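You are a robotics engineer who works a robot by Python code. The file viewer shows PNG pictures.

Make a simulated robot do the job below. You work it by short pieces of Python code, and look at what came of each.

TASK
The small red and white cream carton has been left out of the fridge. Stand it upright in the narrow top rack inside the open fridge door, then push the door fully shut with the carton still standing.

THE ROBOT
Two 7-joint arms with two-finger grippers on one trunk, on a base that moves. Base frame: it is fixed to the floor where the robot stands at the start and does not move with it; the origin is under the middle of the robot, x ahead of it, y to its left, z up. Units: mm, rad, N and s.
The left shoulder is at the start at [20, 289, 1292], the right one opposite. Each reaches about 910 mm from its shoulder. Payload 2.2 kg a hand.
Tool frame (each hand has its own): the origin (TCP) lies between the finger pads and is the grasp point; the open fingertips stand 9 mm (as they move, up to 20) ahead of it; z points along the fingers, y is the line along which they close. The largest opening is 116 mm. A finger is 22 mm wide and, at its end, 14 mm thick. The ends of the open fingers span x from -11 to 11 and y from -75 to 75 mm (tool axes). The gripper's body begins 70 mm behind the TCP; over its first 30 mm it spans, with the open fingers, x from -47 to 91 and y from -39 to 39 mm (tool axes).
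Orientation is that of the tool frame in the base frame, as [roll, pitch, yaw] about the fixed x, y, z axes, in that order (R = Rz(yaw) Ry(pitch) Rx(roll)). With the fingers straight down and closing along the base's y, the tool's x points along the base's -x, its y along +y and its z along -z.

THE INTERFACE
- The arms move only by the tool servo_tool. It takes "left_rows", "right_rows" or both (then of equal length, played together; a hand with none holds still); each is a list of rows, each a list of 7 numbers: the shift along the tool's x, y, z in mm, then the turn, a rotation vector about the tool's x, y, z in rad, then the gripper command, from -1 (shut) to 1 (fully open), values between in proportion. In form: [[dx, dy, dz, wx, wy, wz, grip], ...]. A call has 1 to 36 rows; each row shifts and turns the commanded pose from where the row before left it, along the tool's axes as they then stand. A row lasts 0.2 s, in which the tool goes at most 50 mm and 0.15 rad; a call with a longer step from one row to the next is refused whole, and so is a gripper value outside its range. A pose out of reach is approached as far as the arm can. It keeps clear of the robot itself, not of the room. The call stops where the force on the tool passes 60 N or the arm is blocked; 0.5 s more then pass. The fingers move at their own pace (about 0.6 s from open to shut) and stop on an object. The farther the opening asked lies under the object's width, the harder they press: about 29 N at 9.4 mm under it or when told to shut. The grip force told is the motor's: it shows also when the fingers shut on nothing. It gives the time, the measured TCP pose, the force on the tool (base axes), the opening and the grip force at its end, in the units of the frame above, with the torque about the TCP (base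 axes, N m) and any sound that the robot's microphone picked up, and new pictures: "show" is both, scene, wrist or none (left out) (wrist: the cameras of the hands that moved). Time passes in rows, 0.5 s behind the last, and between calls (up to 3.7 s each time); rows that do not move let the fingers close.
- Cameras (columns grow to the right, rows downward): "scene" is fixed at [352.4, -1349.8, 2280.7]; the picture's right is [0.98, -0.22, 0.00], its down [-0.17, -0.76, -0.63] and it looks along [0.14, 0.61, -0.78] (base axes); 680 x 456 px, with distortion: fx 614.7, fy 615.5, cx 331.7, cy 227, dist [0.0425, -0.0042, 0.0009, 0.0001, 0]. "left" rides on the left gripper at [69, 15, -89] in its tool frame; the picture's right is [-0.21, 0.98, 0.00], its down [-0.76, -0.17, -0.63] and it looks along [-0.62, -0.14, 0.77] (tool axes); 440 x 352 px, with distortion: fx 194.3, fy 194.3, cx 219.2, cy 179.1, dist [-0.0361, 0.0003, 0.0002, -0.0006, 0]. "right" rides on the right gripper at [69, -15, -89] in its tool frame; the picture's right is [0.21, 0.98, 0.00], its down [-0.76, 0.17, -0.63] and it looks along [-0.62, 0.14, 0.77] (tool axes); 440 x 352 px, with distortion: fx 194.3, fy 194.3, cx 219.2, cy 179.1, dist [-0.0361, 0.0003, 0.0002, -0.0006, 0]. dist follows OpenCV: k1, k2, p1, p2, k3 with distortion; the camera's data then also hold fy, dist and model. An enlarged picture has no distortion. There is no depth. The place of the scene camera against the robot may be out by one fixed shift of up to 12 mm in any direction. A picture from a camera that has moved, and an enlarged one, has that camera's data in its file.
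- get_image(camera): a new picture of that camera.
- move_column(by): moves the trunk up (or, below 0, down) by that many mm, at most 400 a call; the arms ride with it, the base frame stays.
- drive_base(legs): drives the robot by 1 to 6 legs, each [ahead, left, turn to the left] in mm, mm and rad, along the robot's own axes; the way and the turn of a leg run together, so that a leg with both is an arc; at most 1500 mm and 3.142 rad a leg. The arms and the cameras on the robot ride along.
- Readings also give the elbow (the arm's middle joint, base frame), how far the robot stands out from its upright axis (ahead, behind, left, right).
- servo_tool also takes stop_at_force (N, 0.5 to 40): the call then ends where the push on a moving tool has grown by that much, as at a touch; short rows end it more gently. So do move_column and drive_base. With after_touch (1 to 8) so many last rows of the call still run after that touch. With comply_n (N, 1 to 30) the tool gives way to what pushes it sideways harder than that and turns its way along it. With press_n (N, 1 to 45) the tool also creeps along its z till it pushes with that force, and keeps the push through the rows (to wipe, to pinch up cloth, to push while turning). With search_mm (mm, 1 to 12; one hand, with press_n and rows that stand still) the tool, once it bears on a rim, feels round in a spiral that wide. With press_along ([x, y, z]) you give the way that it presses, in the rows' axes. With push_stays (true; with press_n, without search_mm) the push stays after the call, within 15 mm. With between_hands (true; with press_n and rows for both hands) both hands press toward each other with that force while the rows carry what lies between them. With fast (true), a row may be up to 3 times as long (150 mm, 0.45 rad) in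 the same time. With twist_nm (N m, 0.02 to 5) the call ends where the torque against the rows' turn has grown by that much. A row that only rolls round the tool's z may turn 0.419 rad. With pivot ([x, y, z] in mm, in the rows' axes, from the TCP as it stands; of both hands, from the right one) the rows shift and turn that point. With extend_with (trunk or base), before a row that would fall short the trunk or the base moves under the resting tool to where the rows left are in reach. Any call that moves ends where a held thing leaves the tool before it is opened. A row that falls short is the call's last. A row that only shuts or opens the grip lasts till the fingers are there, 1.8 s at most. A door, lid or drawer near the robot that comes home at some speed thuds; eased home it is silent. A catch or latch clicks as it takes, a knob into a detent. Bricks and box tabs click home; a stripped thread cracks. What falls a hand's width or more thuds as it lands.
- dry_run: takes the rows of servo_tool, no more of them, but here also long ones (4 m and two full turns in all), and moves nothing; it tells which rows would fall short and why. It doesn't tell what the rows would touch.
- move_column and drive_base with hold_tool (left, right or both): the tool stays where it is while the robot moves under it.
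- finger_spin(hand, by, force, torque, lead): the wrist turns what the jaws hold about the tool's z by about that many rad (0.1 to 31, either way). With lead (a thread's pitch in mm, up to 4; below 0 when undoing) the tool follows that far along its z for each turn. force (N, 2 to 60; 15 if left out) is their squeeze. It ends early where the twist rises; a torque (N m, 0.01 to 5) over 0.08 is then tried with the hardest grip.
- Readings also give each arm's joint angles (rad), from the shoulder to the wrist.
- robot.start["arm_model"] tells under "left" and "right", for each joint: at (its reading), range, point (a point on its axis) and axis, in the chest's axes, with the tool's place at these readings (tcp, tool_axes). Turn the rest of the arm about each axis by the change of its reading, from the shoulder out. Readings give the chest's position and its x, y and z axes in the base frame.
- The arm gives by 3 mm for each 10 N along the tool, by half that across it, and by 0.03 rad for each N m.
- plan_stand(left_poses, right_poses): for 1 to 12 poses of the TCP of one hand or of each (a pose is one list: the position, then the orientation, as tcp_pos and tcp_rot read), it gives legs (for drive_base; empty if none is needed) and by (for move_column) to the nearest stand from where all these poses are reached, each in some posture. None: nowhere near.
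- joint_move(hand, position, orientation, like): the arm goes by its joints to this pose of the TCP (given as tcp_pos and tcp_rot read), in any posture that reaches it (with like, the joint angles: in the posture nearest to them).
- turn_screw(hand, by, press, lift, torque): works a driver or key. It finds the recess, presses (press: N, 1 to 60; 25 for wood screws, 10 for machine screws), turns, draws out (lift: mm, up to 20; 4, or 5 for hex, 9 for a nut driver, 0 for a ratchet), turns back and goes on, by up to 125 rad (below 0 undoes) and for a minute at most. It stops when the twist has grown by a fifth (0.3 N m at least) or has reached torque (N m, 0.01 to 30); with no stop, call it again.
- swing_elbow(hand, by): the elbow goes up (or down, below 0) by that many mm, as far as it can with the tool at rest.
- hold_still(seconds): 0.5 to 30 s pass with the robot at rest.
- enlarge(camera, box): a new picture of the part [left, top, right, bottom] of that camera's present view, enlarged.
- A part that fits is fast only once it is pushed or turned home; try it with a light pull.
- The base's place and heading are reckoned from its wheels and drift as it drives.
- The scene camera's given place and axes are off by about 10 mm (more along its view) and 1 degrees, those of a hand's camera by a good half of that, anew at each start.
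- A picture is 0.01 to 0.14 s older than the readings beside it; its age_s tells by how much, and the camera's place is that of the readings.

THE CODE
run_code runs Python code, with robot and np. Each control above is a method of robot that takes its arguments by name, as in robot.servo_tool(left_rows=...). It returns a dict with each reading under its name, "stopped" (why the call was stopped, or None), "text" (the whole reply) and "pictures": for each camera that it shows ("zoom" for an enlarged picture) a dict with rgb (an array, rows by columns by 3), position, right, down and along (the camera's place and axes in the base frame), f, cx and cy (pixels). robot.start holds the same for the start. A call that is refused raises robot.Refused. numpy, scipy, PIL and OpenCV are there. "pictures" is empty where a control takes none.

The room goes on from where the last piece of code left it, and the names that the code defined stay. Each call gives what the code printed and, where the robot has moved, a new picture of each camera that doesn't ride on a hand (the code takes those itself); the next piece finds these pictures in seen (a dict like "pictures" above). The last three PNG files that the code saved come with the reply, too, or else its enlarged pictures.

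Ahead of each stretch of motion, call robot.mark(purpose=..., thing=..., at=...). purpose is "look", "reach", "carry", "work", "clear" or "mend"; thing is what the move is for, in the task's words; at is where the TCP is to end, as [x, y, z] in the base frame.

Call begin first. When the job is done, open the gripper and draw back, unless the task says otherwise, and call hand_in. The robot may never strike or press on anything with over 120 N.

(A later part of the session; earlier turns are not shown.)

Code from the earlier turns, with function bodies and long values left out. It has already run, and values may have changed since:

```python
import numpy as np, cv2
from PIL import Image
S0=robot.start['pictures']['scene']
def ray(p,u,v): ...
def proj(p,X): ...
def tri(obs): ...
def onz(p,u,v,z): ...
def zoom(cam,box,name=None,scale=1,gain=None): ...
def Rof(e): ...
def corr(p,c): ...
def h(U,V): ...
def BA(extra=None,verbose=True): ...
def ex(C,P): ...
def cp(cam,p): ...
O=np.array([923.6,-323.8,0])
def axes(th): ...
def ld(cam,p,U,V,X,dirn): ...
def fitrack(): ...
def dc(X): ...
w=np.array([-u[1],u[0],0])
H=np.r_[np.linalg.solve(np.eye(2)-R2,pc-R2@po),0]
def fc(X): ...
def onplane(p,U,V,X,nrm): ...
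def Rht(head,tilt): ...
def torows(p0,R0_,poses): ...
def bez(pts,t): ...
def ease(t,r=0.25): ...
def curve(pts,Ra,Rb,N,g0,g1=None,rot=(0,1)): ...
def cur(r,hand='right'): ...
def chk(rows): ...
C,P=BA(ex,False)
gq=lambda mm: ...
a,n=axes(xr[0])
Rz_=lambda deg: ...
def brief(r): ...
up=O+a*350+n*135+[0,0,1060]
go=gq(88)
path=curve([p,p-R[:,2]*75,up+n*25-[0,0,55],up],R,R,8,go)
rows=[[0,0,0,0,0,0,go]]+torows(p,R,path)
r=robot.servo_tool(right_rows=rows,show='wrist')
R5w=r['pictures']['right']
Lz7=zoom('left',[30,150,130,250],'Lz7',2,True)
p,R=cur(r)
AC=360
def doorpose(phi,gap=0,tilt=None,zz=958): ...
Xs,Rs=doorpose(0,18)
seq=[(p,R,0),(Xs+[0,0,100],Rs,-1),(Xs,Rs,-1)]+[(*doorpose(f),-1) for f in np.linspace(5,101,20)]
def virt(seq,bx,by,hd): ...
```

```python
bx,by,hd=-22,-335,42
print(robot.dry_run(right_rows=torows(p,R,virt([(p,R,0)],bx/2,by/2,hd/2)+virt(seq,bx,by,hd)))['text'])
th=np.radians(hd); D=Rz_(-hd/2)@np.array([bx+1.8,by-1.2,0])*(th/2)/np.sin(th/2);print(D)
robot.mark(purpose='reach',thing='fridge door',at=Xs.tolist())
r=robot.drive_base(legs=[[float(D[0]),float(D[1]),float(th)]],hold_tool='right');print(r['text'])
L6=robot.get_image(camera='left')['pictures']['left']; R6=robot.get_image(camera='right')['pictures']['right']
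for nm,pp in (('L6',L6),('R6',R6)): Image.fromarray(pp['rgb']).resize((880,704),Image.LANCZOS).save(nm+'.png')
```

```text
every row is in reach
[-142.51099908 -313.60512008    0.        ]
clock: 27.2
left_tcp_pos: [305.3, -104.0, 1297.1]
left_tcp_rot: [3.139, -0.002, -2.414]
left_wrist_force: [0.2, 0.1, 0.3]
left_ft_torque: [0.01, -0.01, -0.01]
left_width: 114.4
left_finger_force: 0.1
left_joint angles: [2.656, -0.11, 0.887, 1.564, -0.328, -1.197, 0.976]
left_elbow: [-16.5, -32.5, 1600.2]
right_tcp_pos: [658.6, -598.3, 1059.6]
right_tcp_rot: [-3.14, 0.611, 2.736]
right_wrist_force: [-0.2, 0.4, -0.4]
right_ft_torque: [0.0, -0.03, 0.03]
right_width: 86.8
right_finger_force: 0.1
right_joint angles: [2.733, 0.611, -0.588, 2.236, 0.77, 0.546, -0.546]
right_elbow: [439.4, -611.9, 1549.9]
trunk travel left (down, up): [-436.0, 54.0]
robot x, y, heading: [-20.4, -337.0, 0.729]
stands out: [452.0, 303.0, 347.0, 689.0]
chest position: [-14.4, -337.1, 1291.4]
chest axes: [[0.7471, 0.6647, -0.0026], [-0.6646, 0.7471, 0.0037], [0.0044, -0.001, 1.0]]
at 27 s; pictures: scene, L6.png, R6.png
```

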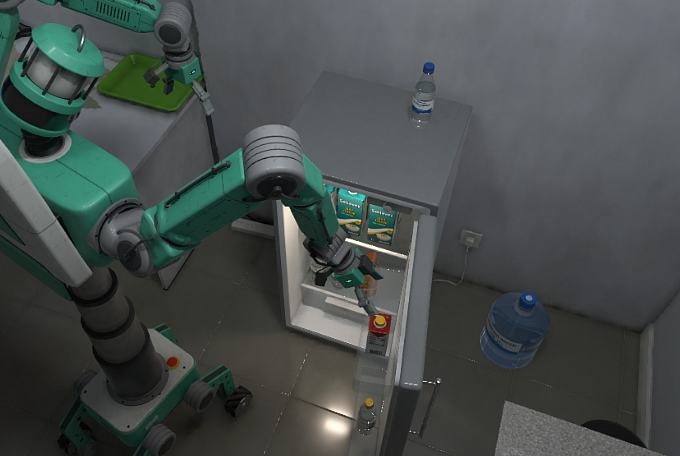

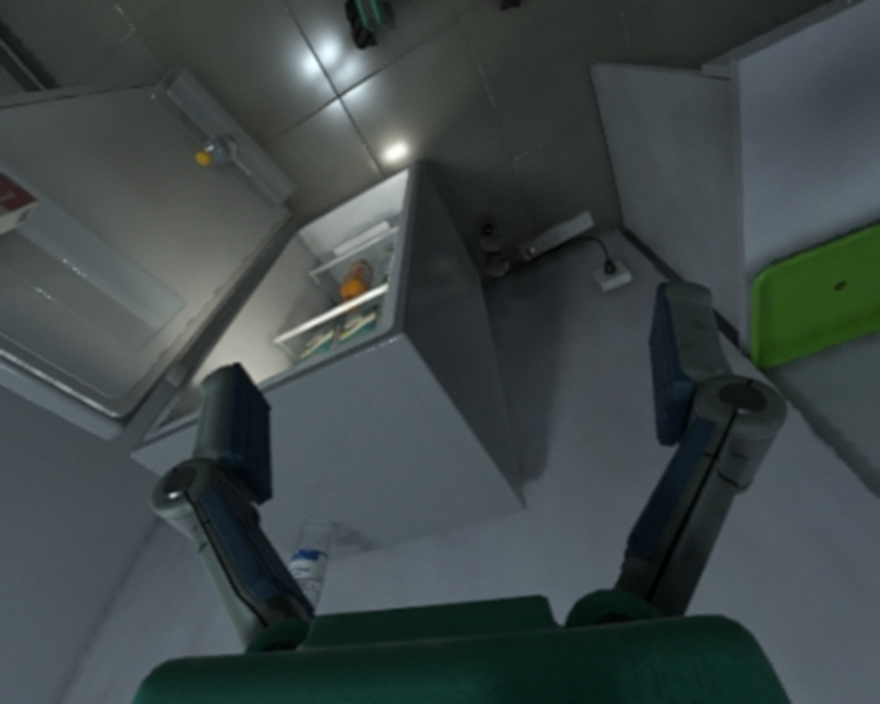

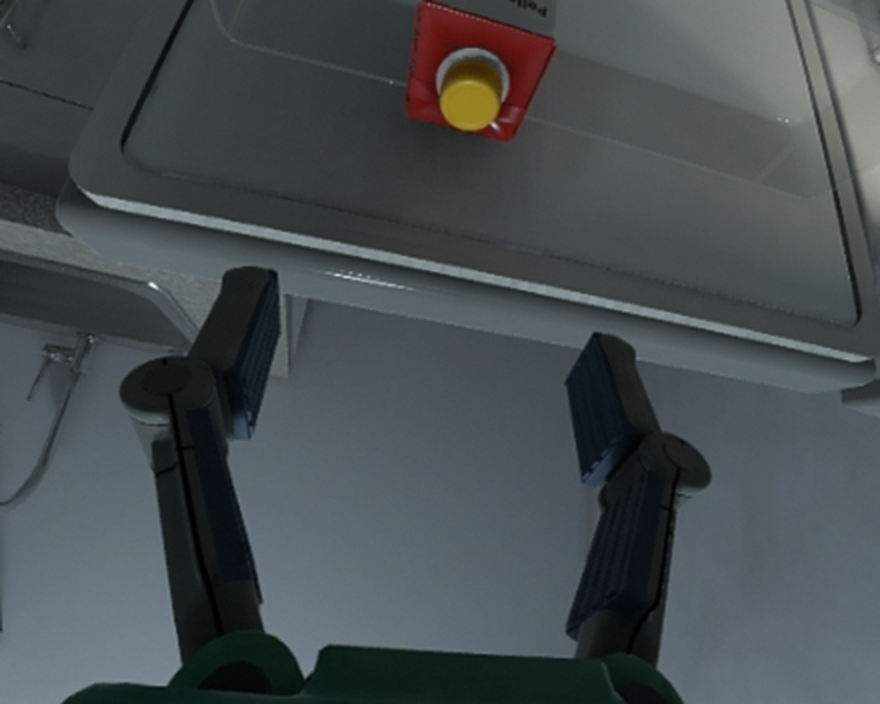

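```python
Sc=cp('S',S0)
for zz in (30,60,100):
    X=onz(Sc,253,396,zz);print(X,np.linalg.norm((X-H)[:2]))
print('tile',onz(cp('L',L6),*h(339,96),0),P['tile0'],'corner',onz(cp('L',L6),*h(402,332),1000),P['f_fl'])
drift=np.array([-2,-3.5,0])
p,R=cur(r)
Xs,Rs=doorpose(0,18);Xs=Xs+drift
path=curve([p,p-n*110+[0,0,5],Xs+[0,0,115]-n*8,Xs+[0,0,70],Xs],R,Rs,12,go,-1,rot=(0,.8))
path=[(q,Q,max(-1,go-(i+1)*0.3)) for i,(q,Q,_) in enumerate(path)]
for q,Q,_ in path: print(dc(q-drift),dc(q-drift+Q@[11,0,20]))
rows=torows(p,R,path);chk(rows)
full=path+[(doorpose(f)[0]+drift,doorpose(f)[1],-1) for f in np.linspace(5,101,20)]
d=robot.dry_run(right_rows=torows(p,R,full))['text'];print(d);assert 'every row' in d
assert all((dc(q-drift+Q@[11,0,20])[1]<-12) or (dc(q-drift+Q@[11,0,20])[2]>1008) for q,Q,_ in path)
robot.mark(purpose='reach',thing='fridge door',at=Xs.tolist())
r=robot.servo_tool(right_rows=rows,show='wrist');brief(r)
Sz12=zoom('scene',[350,260,480,410],'Sz12',2,True)
```

```text
[ 324.6 -318.8   30. ] 569.0215042206831
[ 325.2 -332.6   60. ] 567.6828076903392
[ 325.9 -350.9  100. ] 566.5181063523585
tile [ 463.2 -340.4    0. ] [ 4.63490613e+02 -3.35118530e+02  2.29736423e-01] corner [ 493.8  -47.  1000. ] [491.69436341 -40.78070674 999.86792101]
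[ 352.2  131.6 1059.8] [ 352.3  129.5 1037.1]
[ 352.3  117.8 1060.5] [ 352.3  116.6 1037.7]
[ 352.6   94.7 1061.6] [ 352.6   95.1 1038.8]
[ 353.4   67.  1062.6] [ 353.4   69.4 1039.9]
[ 354.5   39.3 1062.5] [ 354.5   43.6 1040.1]
[ 356.    11.8 1059.6] [ 356.    18.  1037.7]
[ 357.8  -13.7 1049.5] [ 357.8   -5.7 1028.1]
[ 359.3  -28.8 1026.9] [ 359.3  -19.  1006.3]
[359.9 -32.7 999.6] [359.9 -21.7 979.6]
[360.  -32.9 976.5] [360.  -21.9 956.5]
[360.  -32.8 962.6] [360.  -21.8 942.6]
[360.  -32.8 958. ] [360.  -21.8 938. ]
12 rows, max step 27.7 0.085
every row is in reach
{'stopped': None, 'clock': 30.6, 'right_tcp_pos': [811.7, -669.7, 958.8], 'right_tcp_rot': [-3.142, 0.002, 2.742], 'right_wrist_force': [-0.5, 0.1, 0.8], 'right_ft_torque': [0.02, 0.02, -0.01], 'right_width': 0.0, 'right_finger_force': 23.2, 'right_joint angles': [1.792, 0.616, -0.829, 1.0, 0.852, -1.0, -0.199], 'right_elbow': [547.7, -522.8, 1335.5], 'robot x, y, heading': [-20.5, -337.0, 0.729]}
["right joints allow a turn about the tool's z of: [3.316, -3.491]", 'trunk travel left (down, up): [-436.0, 54.0]', 'stands out: [453.0, 302.0, 346.0, 854.0]']
at 31 s; pictures: scene, Sz12.png
```

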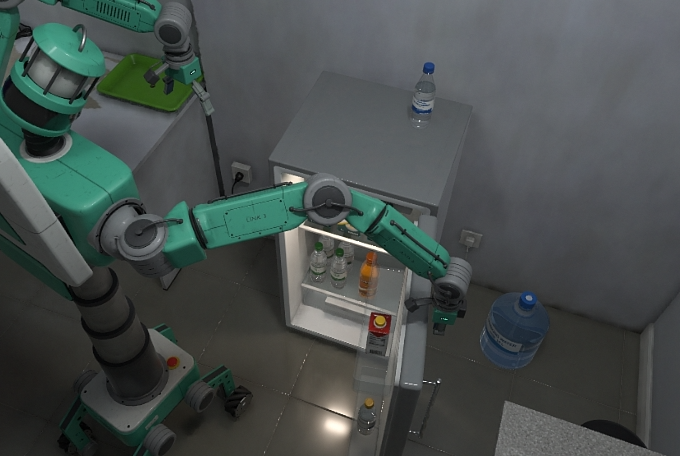

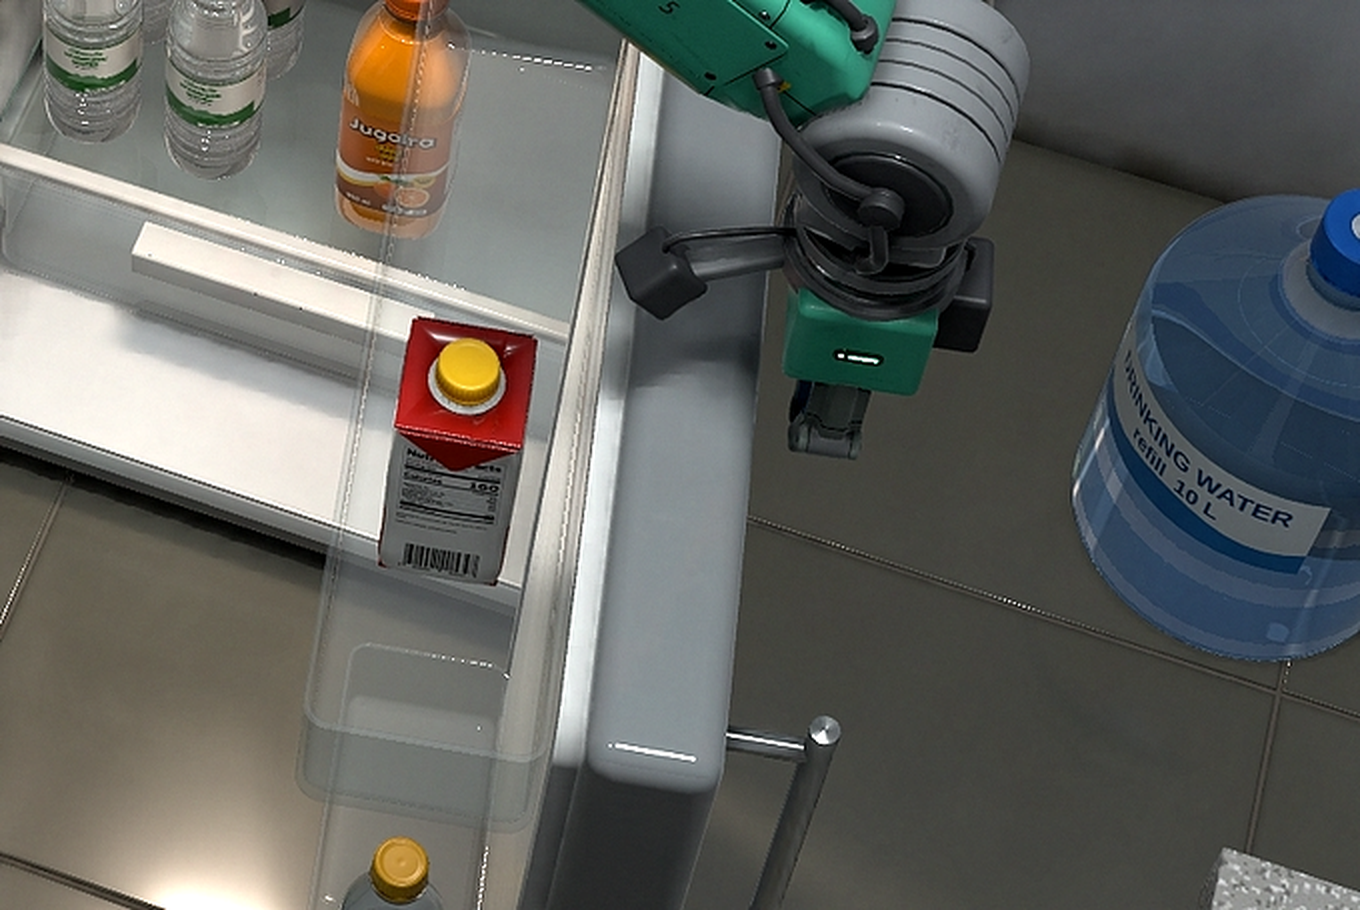

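```python
drift=np.array([-0.5,-4.5,0])
p,R=cur(r)
path=[]
for i in range(1,37):
    f=-3.2+(76+3.2)*ease(i/36,0.25)
    q,Q=doorpose(max(f,0),max(-f,0)*18/3.2); path.append((q+drift,Q,-1))
rows=torows(p,R,path);chk(rows)
robot.mark(purpose='work',thing='fridge door',at=(doorpose(100.3)[0]+drift).tolist())
r=robot.servo_tool(right_rows=rows,show='wrist');brief(r)
R7=r['pictures']['right'];L7=robot.get_image(camera='left')['pictures']['left']
for nm,pp in (('L7',L7),('R7',R7)): Image.fromarray(pp['rgb']).resize((880,704),Image.LANCZOS).save(nm+'.png')
Lz8=zoom('left',[70,110,210,230],'Lz8',2,True)
```

```text
36 rows, max step 16.2 0.054
{'stopped': None, 'clock': 38.1, 'right_tcp_pos': [571.2, -345.2, 957.6], 'right_tcp_rot': [-3.136, -0.436, 1.417], 'right_wrist_force': [0.5, 0.8, 0.1], 'right_ft_torque': [0.02, -0.04, 0.03], 'right_width': 0.0, 'right_finger_force': 23.0, 'right_joint angles': [2.182, 0.182, -0.386, 2.08, 1.78, -0.604, 0.356], 'right_elbow': [467.5, -392.2, 1473.6], 'robot x, y, heading': [-20.5, -336.9, 0.729]}
["right joints allow a turn about the tool's z of: [4.014, -3.491]", 'trunk travel left (down, up): [-436.0, 54.0]', 'stands out: [462.0, 303.0, 349.0, 520.0]']
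at 38 s; pictures: scene, L7.png, R7.png, Lz8.png
```

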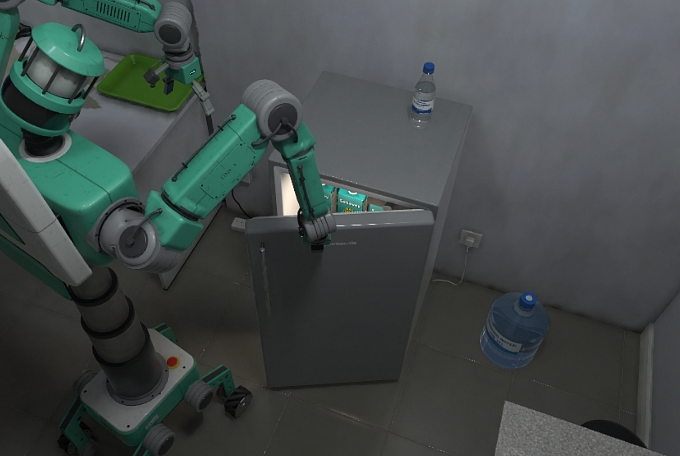

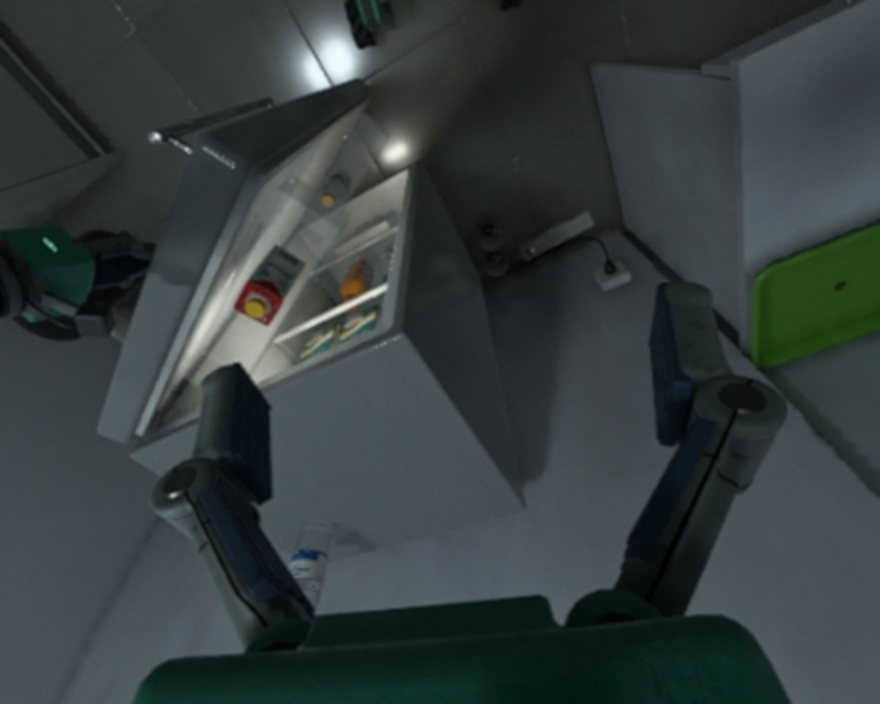

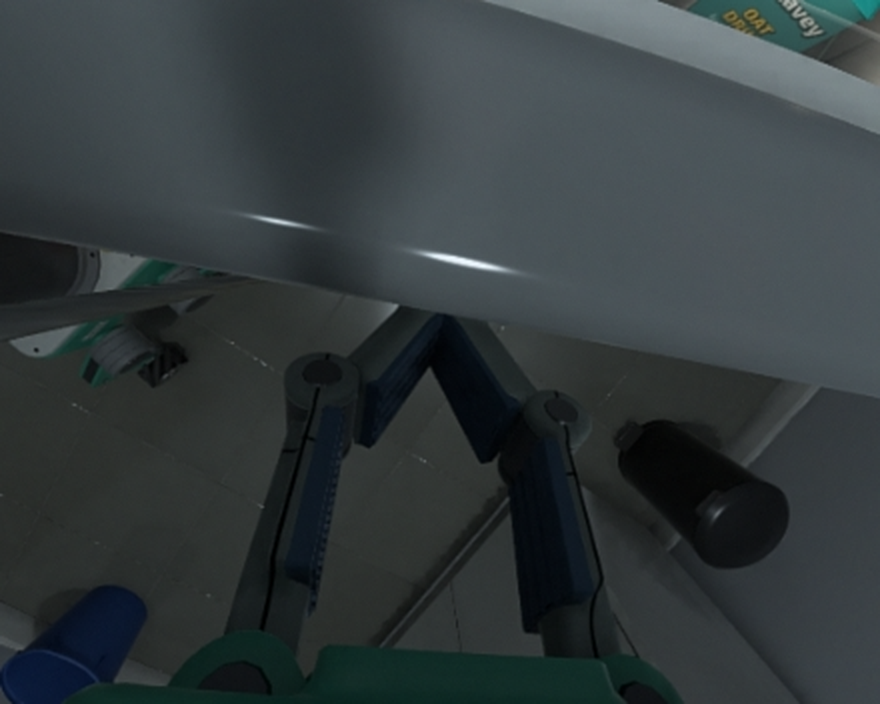

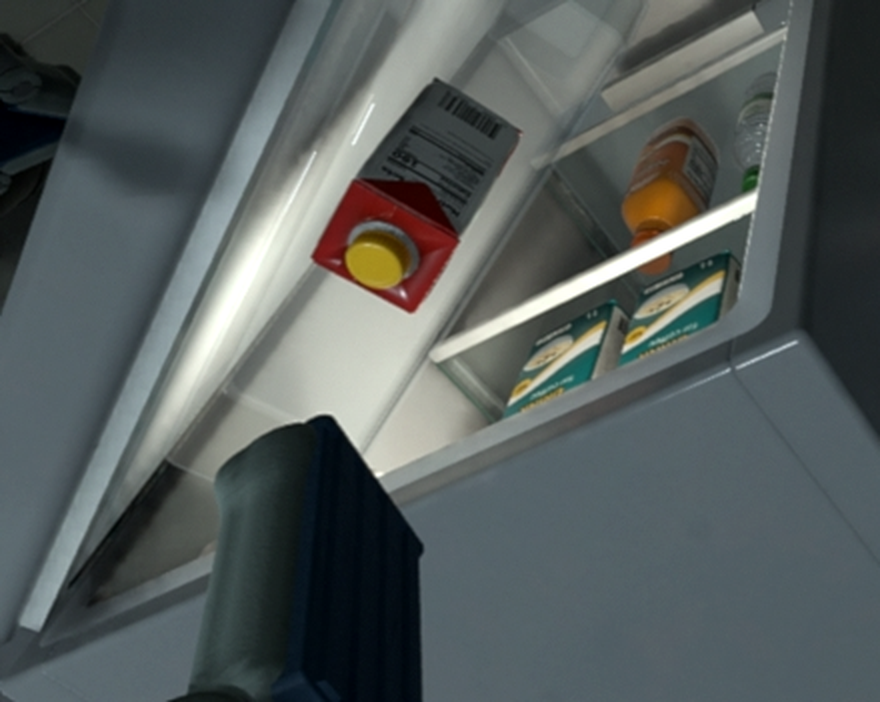

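```python
p,R=cur(r)
path=[(doorpose(f)[0]+drift,doorpose(min(f,100.3))[1],-1) for f in np.linspace(76,103,32)[1:]]
rows=torows(p,R,path);chk(rows)
d=robot.dry_run(right_rows=rows)['text'];print(d);assert 'every row' in d
r=robot.servo_tool(right_rows=rows,stop_at_force=12,show='wrist');brief(r)
print(fc(cur(r)[0]-drift),fc(doorpose(100.3)[0]))
R8=r['pictures']['right'];Image.fromarray(R8['rgb']).resize((880,704),Image.LANCZOS).save('R8.png')
Lz9=zoom('left',[50,60,240,250],'Lz9',2,True)
Sz13=zoom('scene',[240,130,480,380],'Sz13',2,True)
```

```text
31 rows, max step 5.2 0.021
every row is in reach
{'stopped': "stopped in row 31 (right hand): the force on the tool changed by as much as was asked; the commanded pose now lies on the row's line, as far along as the tool got", 'clock': 44.9, 'right_tcp_pos': [608.9, -213.9, 959.2], 'right_tcp_rot': [3.138, -0.425, 0.988], 'right_wrist_force': [-2.9, -5.1, 0.5], 'right_ft_torque': [-0.05, 0.0, -0.01], 'right_width': 0.0, 'right_finger_force': 22.5, 'right_joint angles': [2.145, 0.047, -0.122, 1.857, 2.082, -0.246, 0.74], 'right_elbow': [441.2, -342.4, 1464.1], 'robot x, y, heading': [-20.5, -336.9, 0.729]}
["right joints allow a turn about the tool's z of: [3.142, -1.745]", 'trunk travel left (down, up): [-437.0, 53.0]', 'stands out: [591.0, 303.0, 349.0, 407.0]', 'heard: click', "stopped in row 31 (right hand): the force on the tool changed by as much as was asked; the commanded pose now lies on the row's line, as far along as the tool got"]
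[325.4  76.8 959.2] [326.4  78.6 958. ]
at 45 s; pictures: scene, R8.png, Lz9.png, Sz13.png
```

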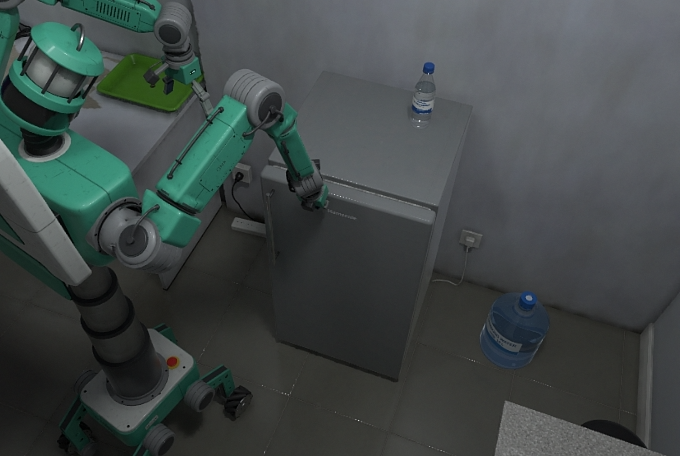

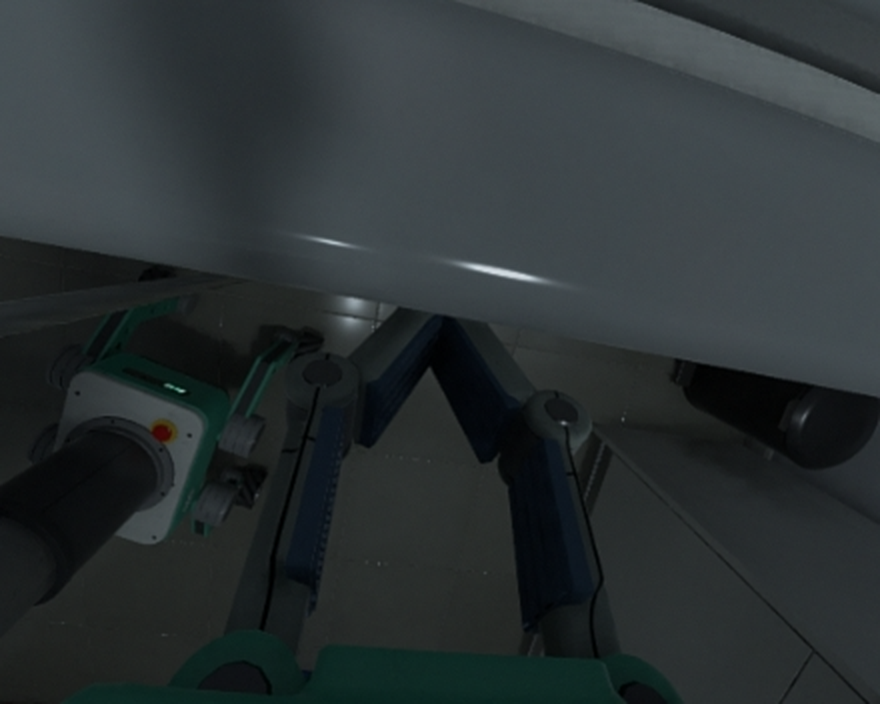

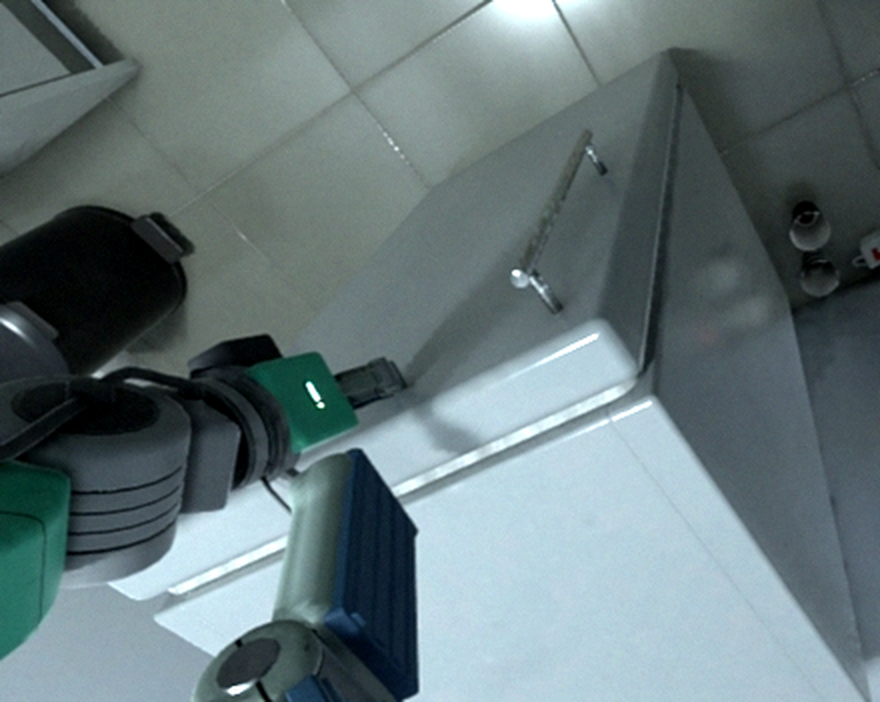

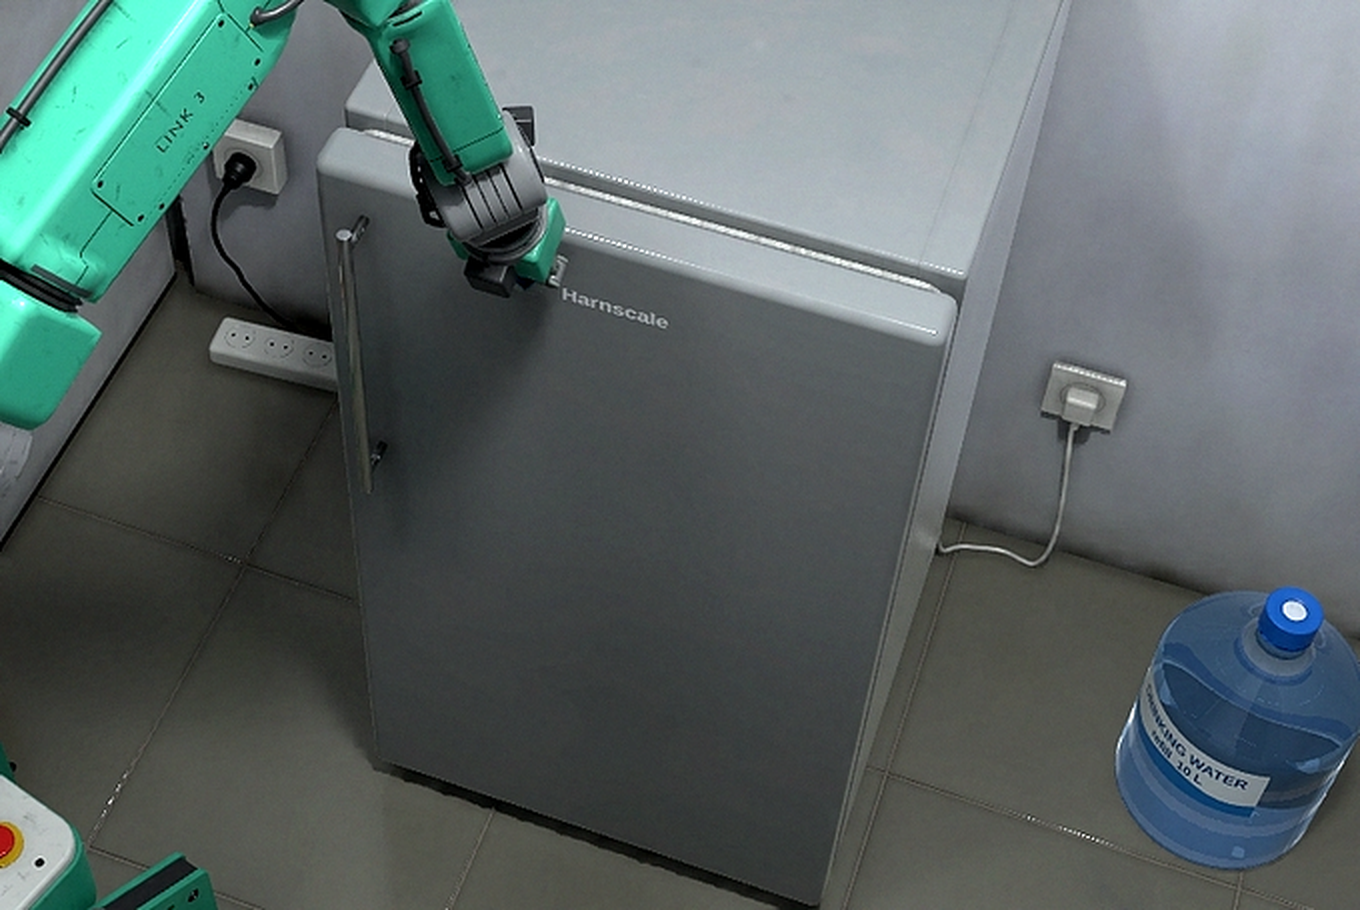

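```python
p,R=cur(r)
end=p+w*130+[0,0,130]
path=curve([p,p+w*70+[0,0,25],end],R,R,8,-1,1)
path[0]=(path[0][0],R,-1)
rows=torows(p,R,path);chk(rows)
d=robot.dry_run(right_rows=rows)['text'];print(d);assert 'every row' in d
robot.mark(purpose='clear',thing='fridge door',at=end.tolist())
r=robot.servo_tool(right_rows=rows);brief(r)
Lz10=zoom('left',[50,90,240,260],'Lz10',2,True)
Sz14=zoom('scene',[240,130,480,380],'Sz14',2,True)
```

```text
8 rows, max step 31.3 0.0
every row is in reach
{'stopped': None, 'clock': 46.9, 'right_tcp_pos': [538.1, -322.2, 1089.1], 'right_tcp_rot': [3.137, -0.436, 0.985], 'right_wrist_force': [-0.7, 0.1, 0.4], 'right_ft_torque': [-0.03, -0.02, 0.02], 'right_width': 114.2, 'right_finger_force': 0.1, 'right_joint angles': [2.627, 0.075, -0.276, 2.349, 1.962, -0.3, 0.7], 'right_elbow': [362.8, -428.0, 1596.1], 'robot x, y, heading': [-20.6, -337.0, 0.729]}
["right joints allow a turn about the tool's z of: [3.316, -1.92]", 'trunk travel left (down, up): [-437.0, 53.0]', 'stands out: [464.0, 304.0, 350.0, 440.0]']
at 47 s; pictures: scene, Lz10.png, Sz14.png
```

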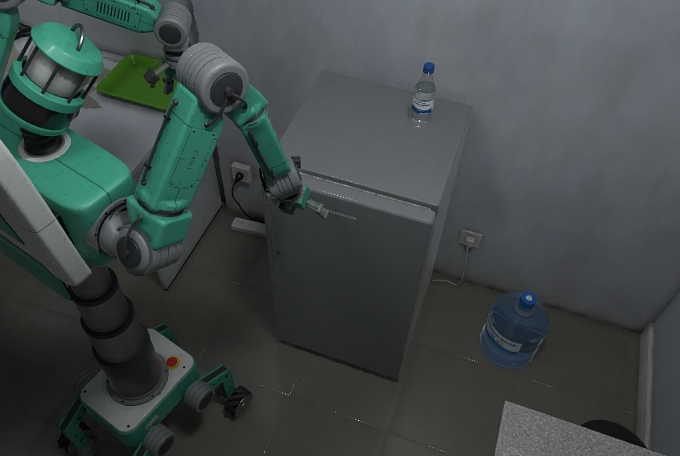

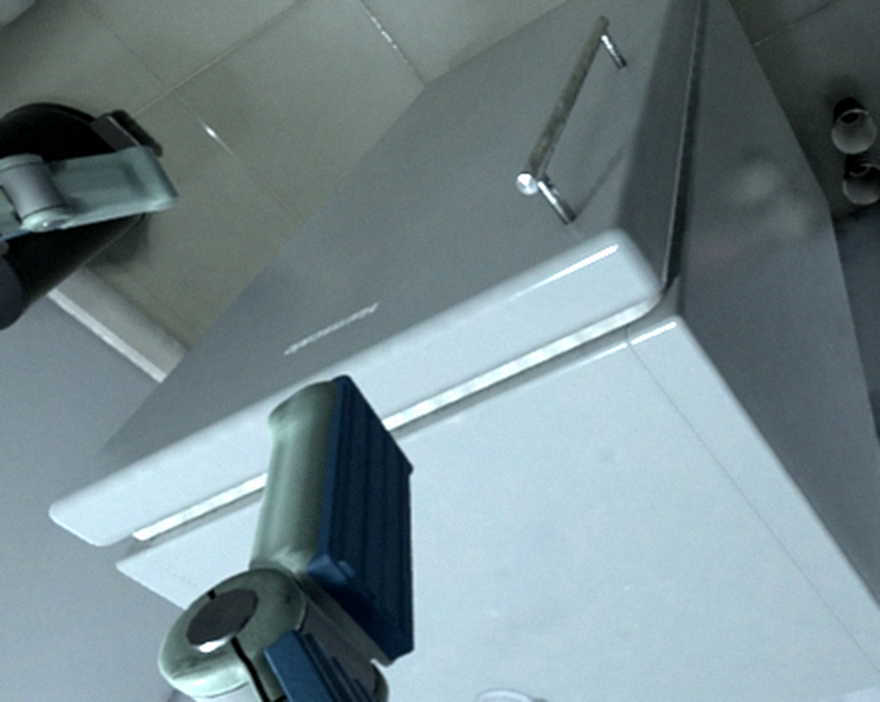

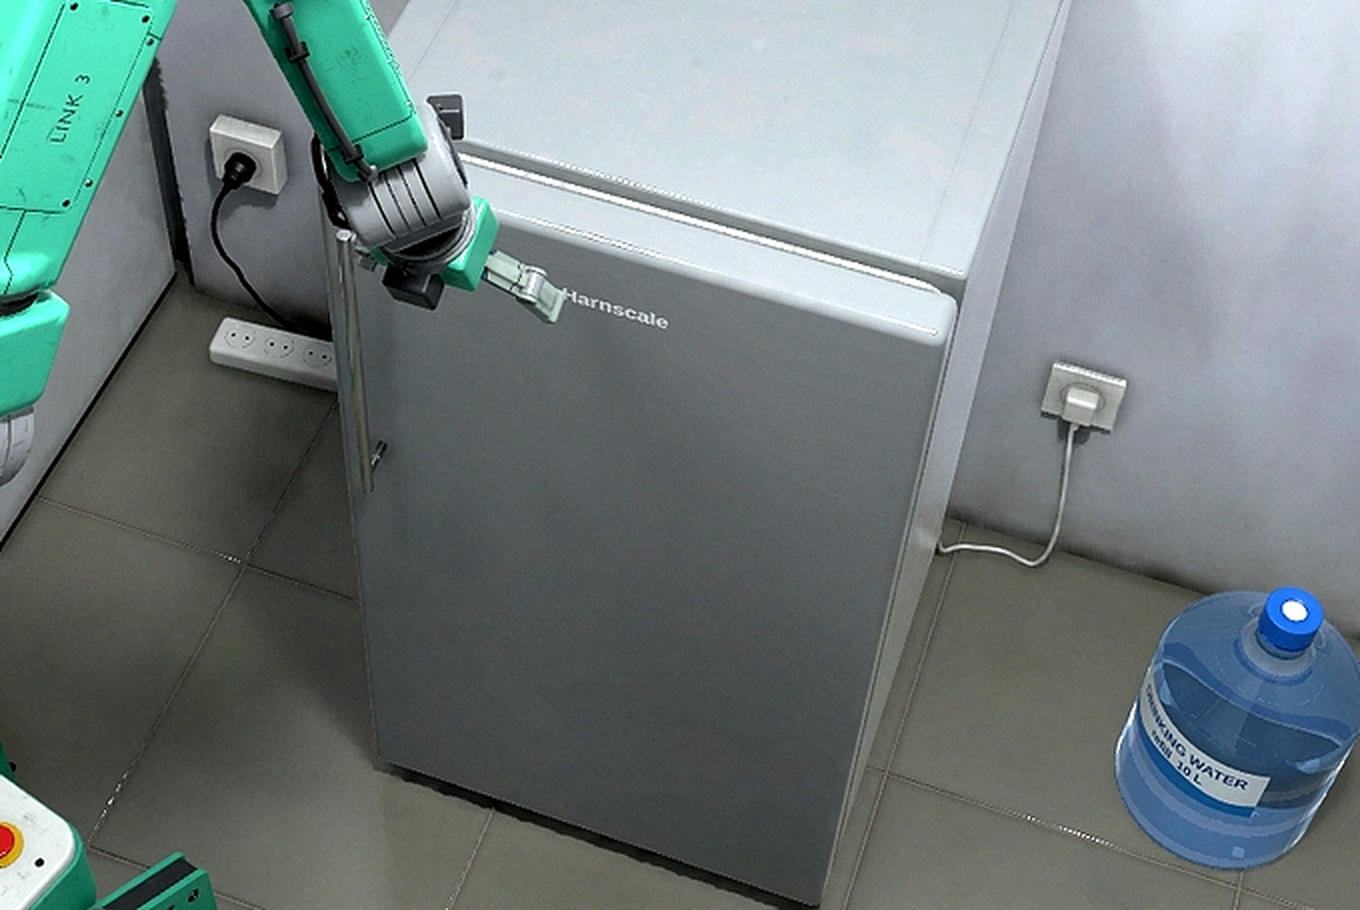

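Request:
hand_in()

```text
Handed in.
```

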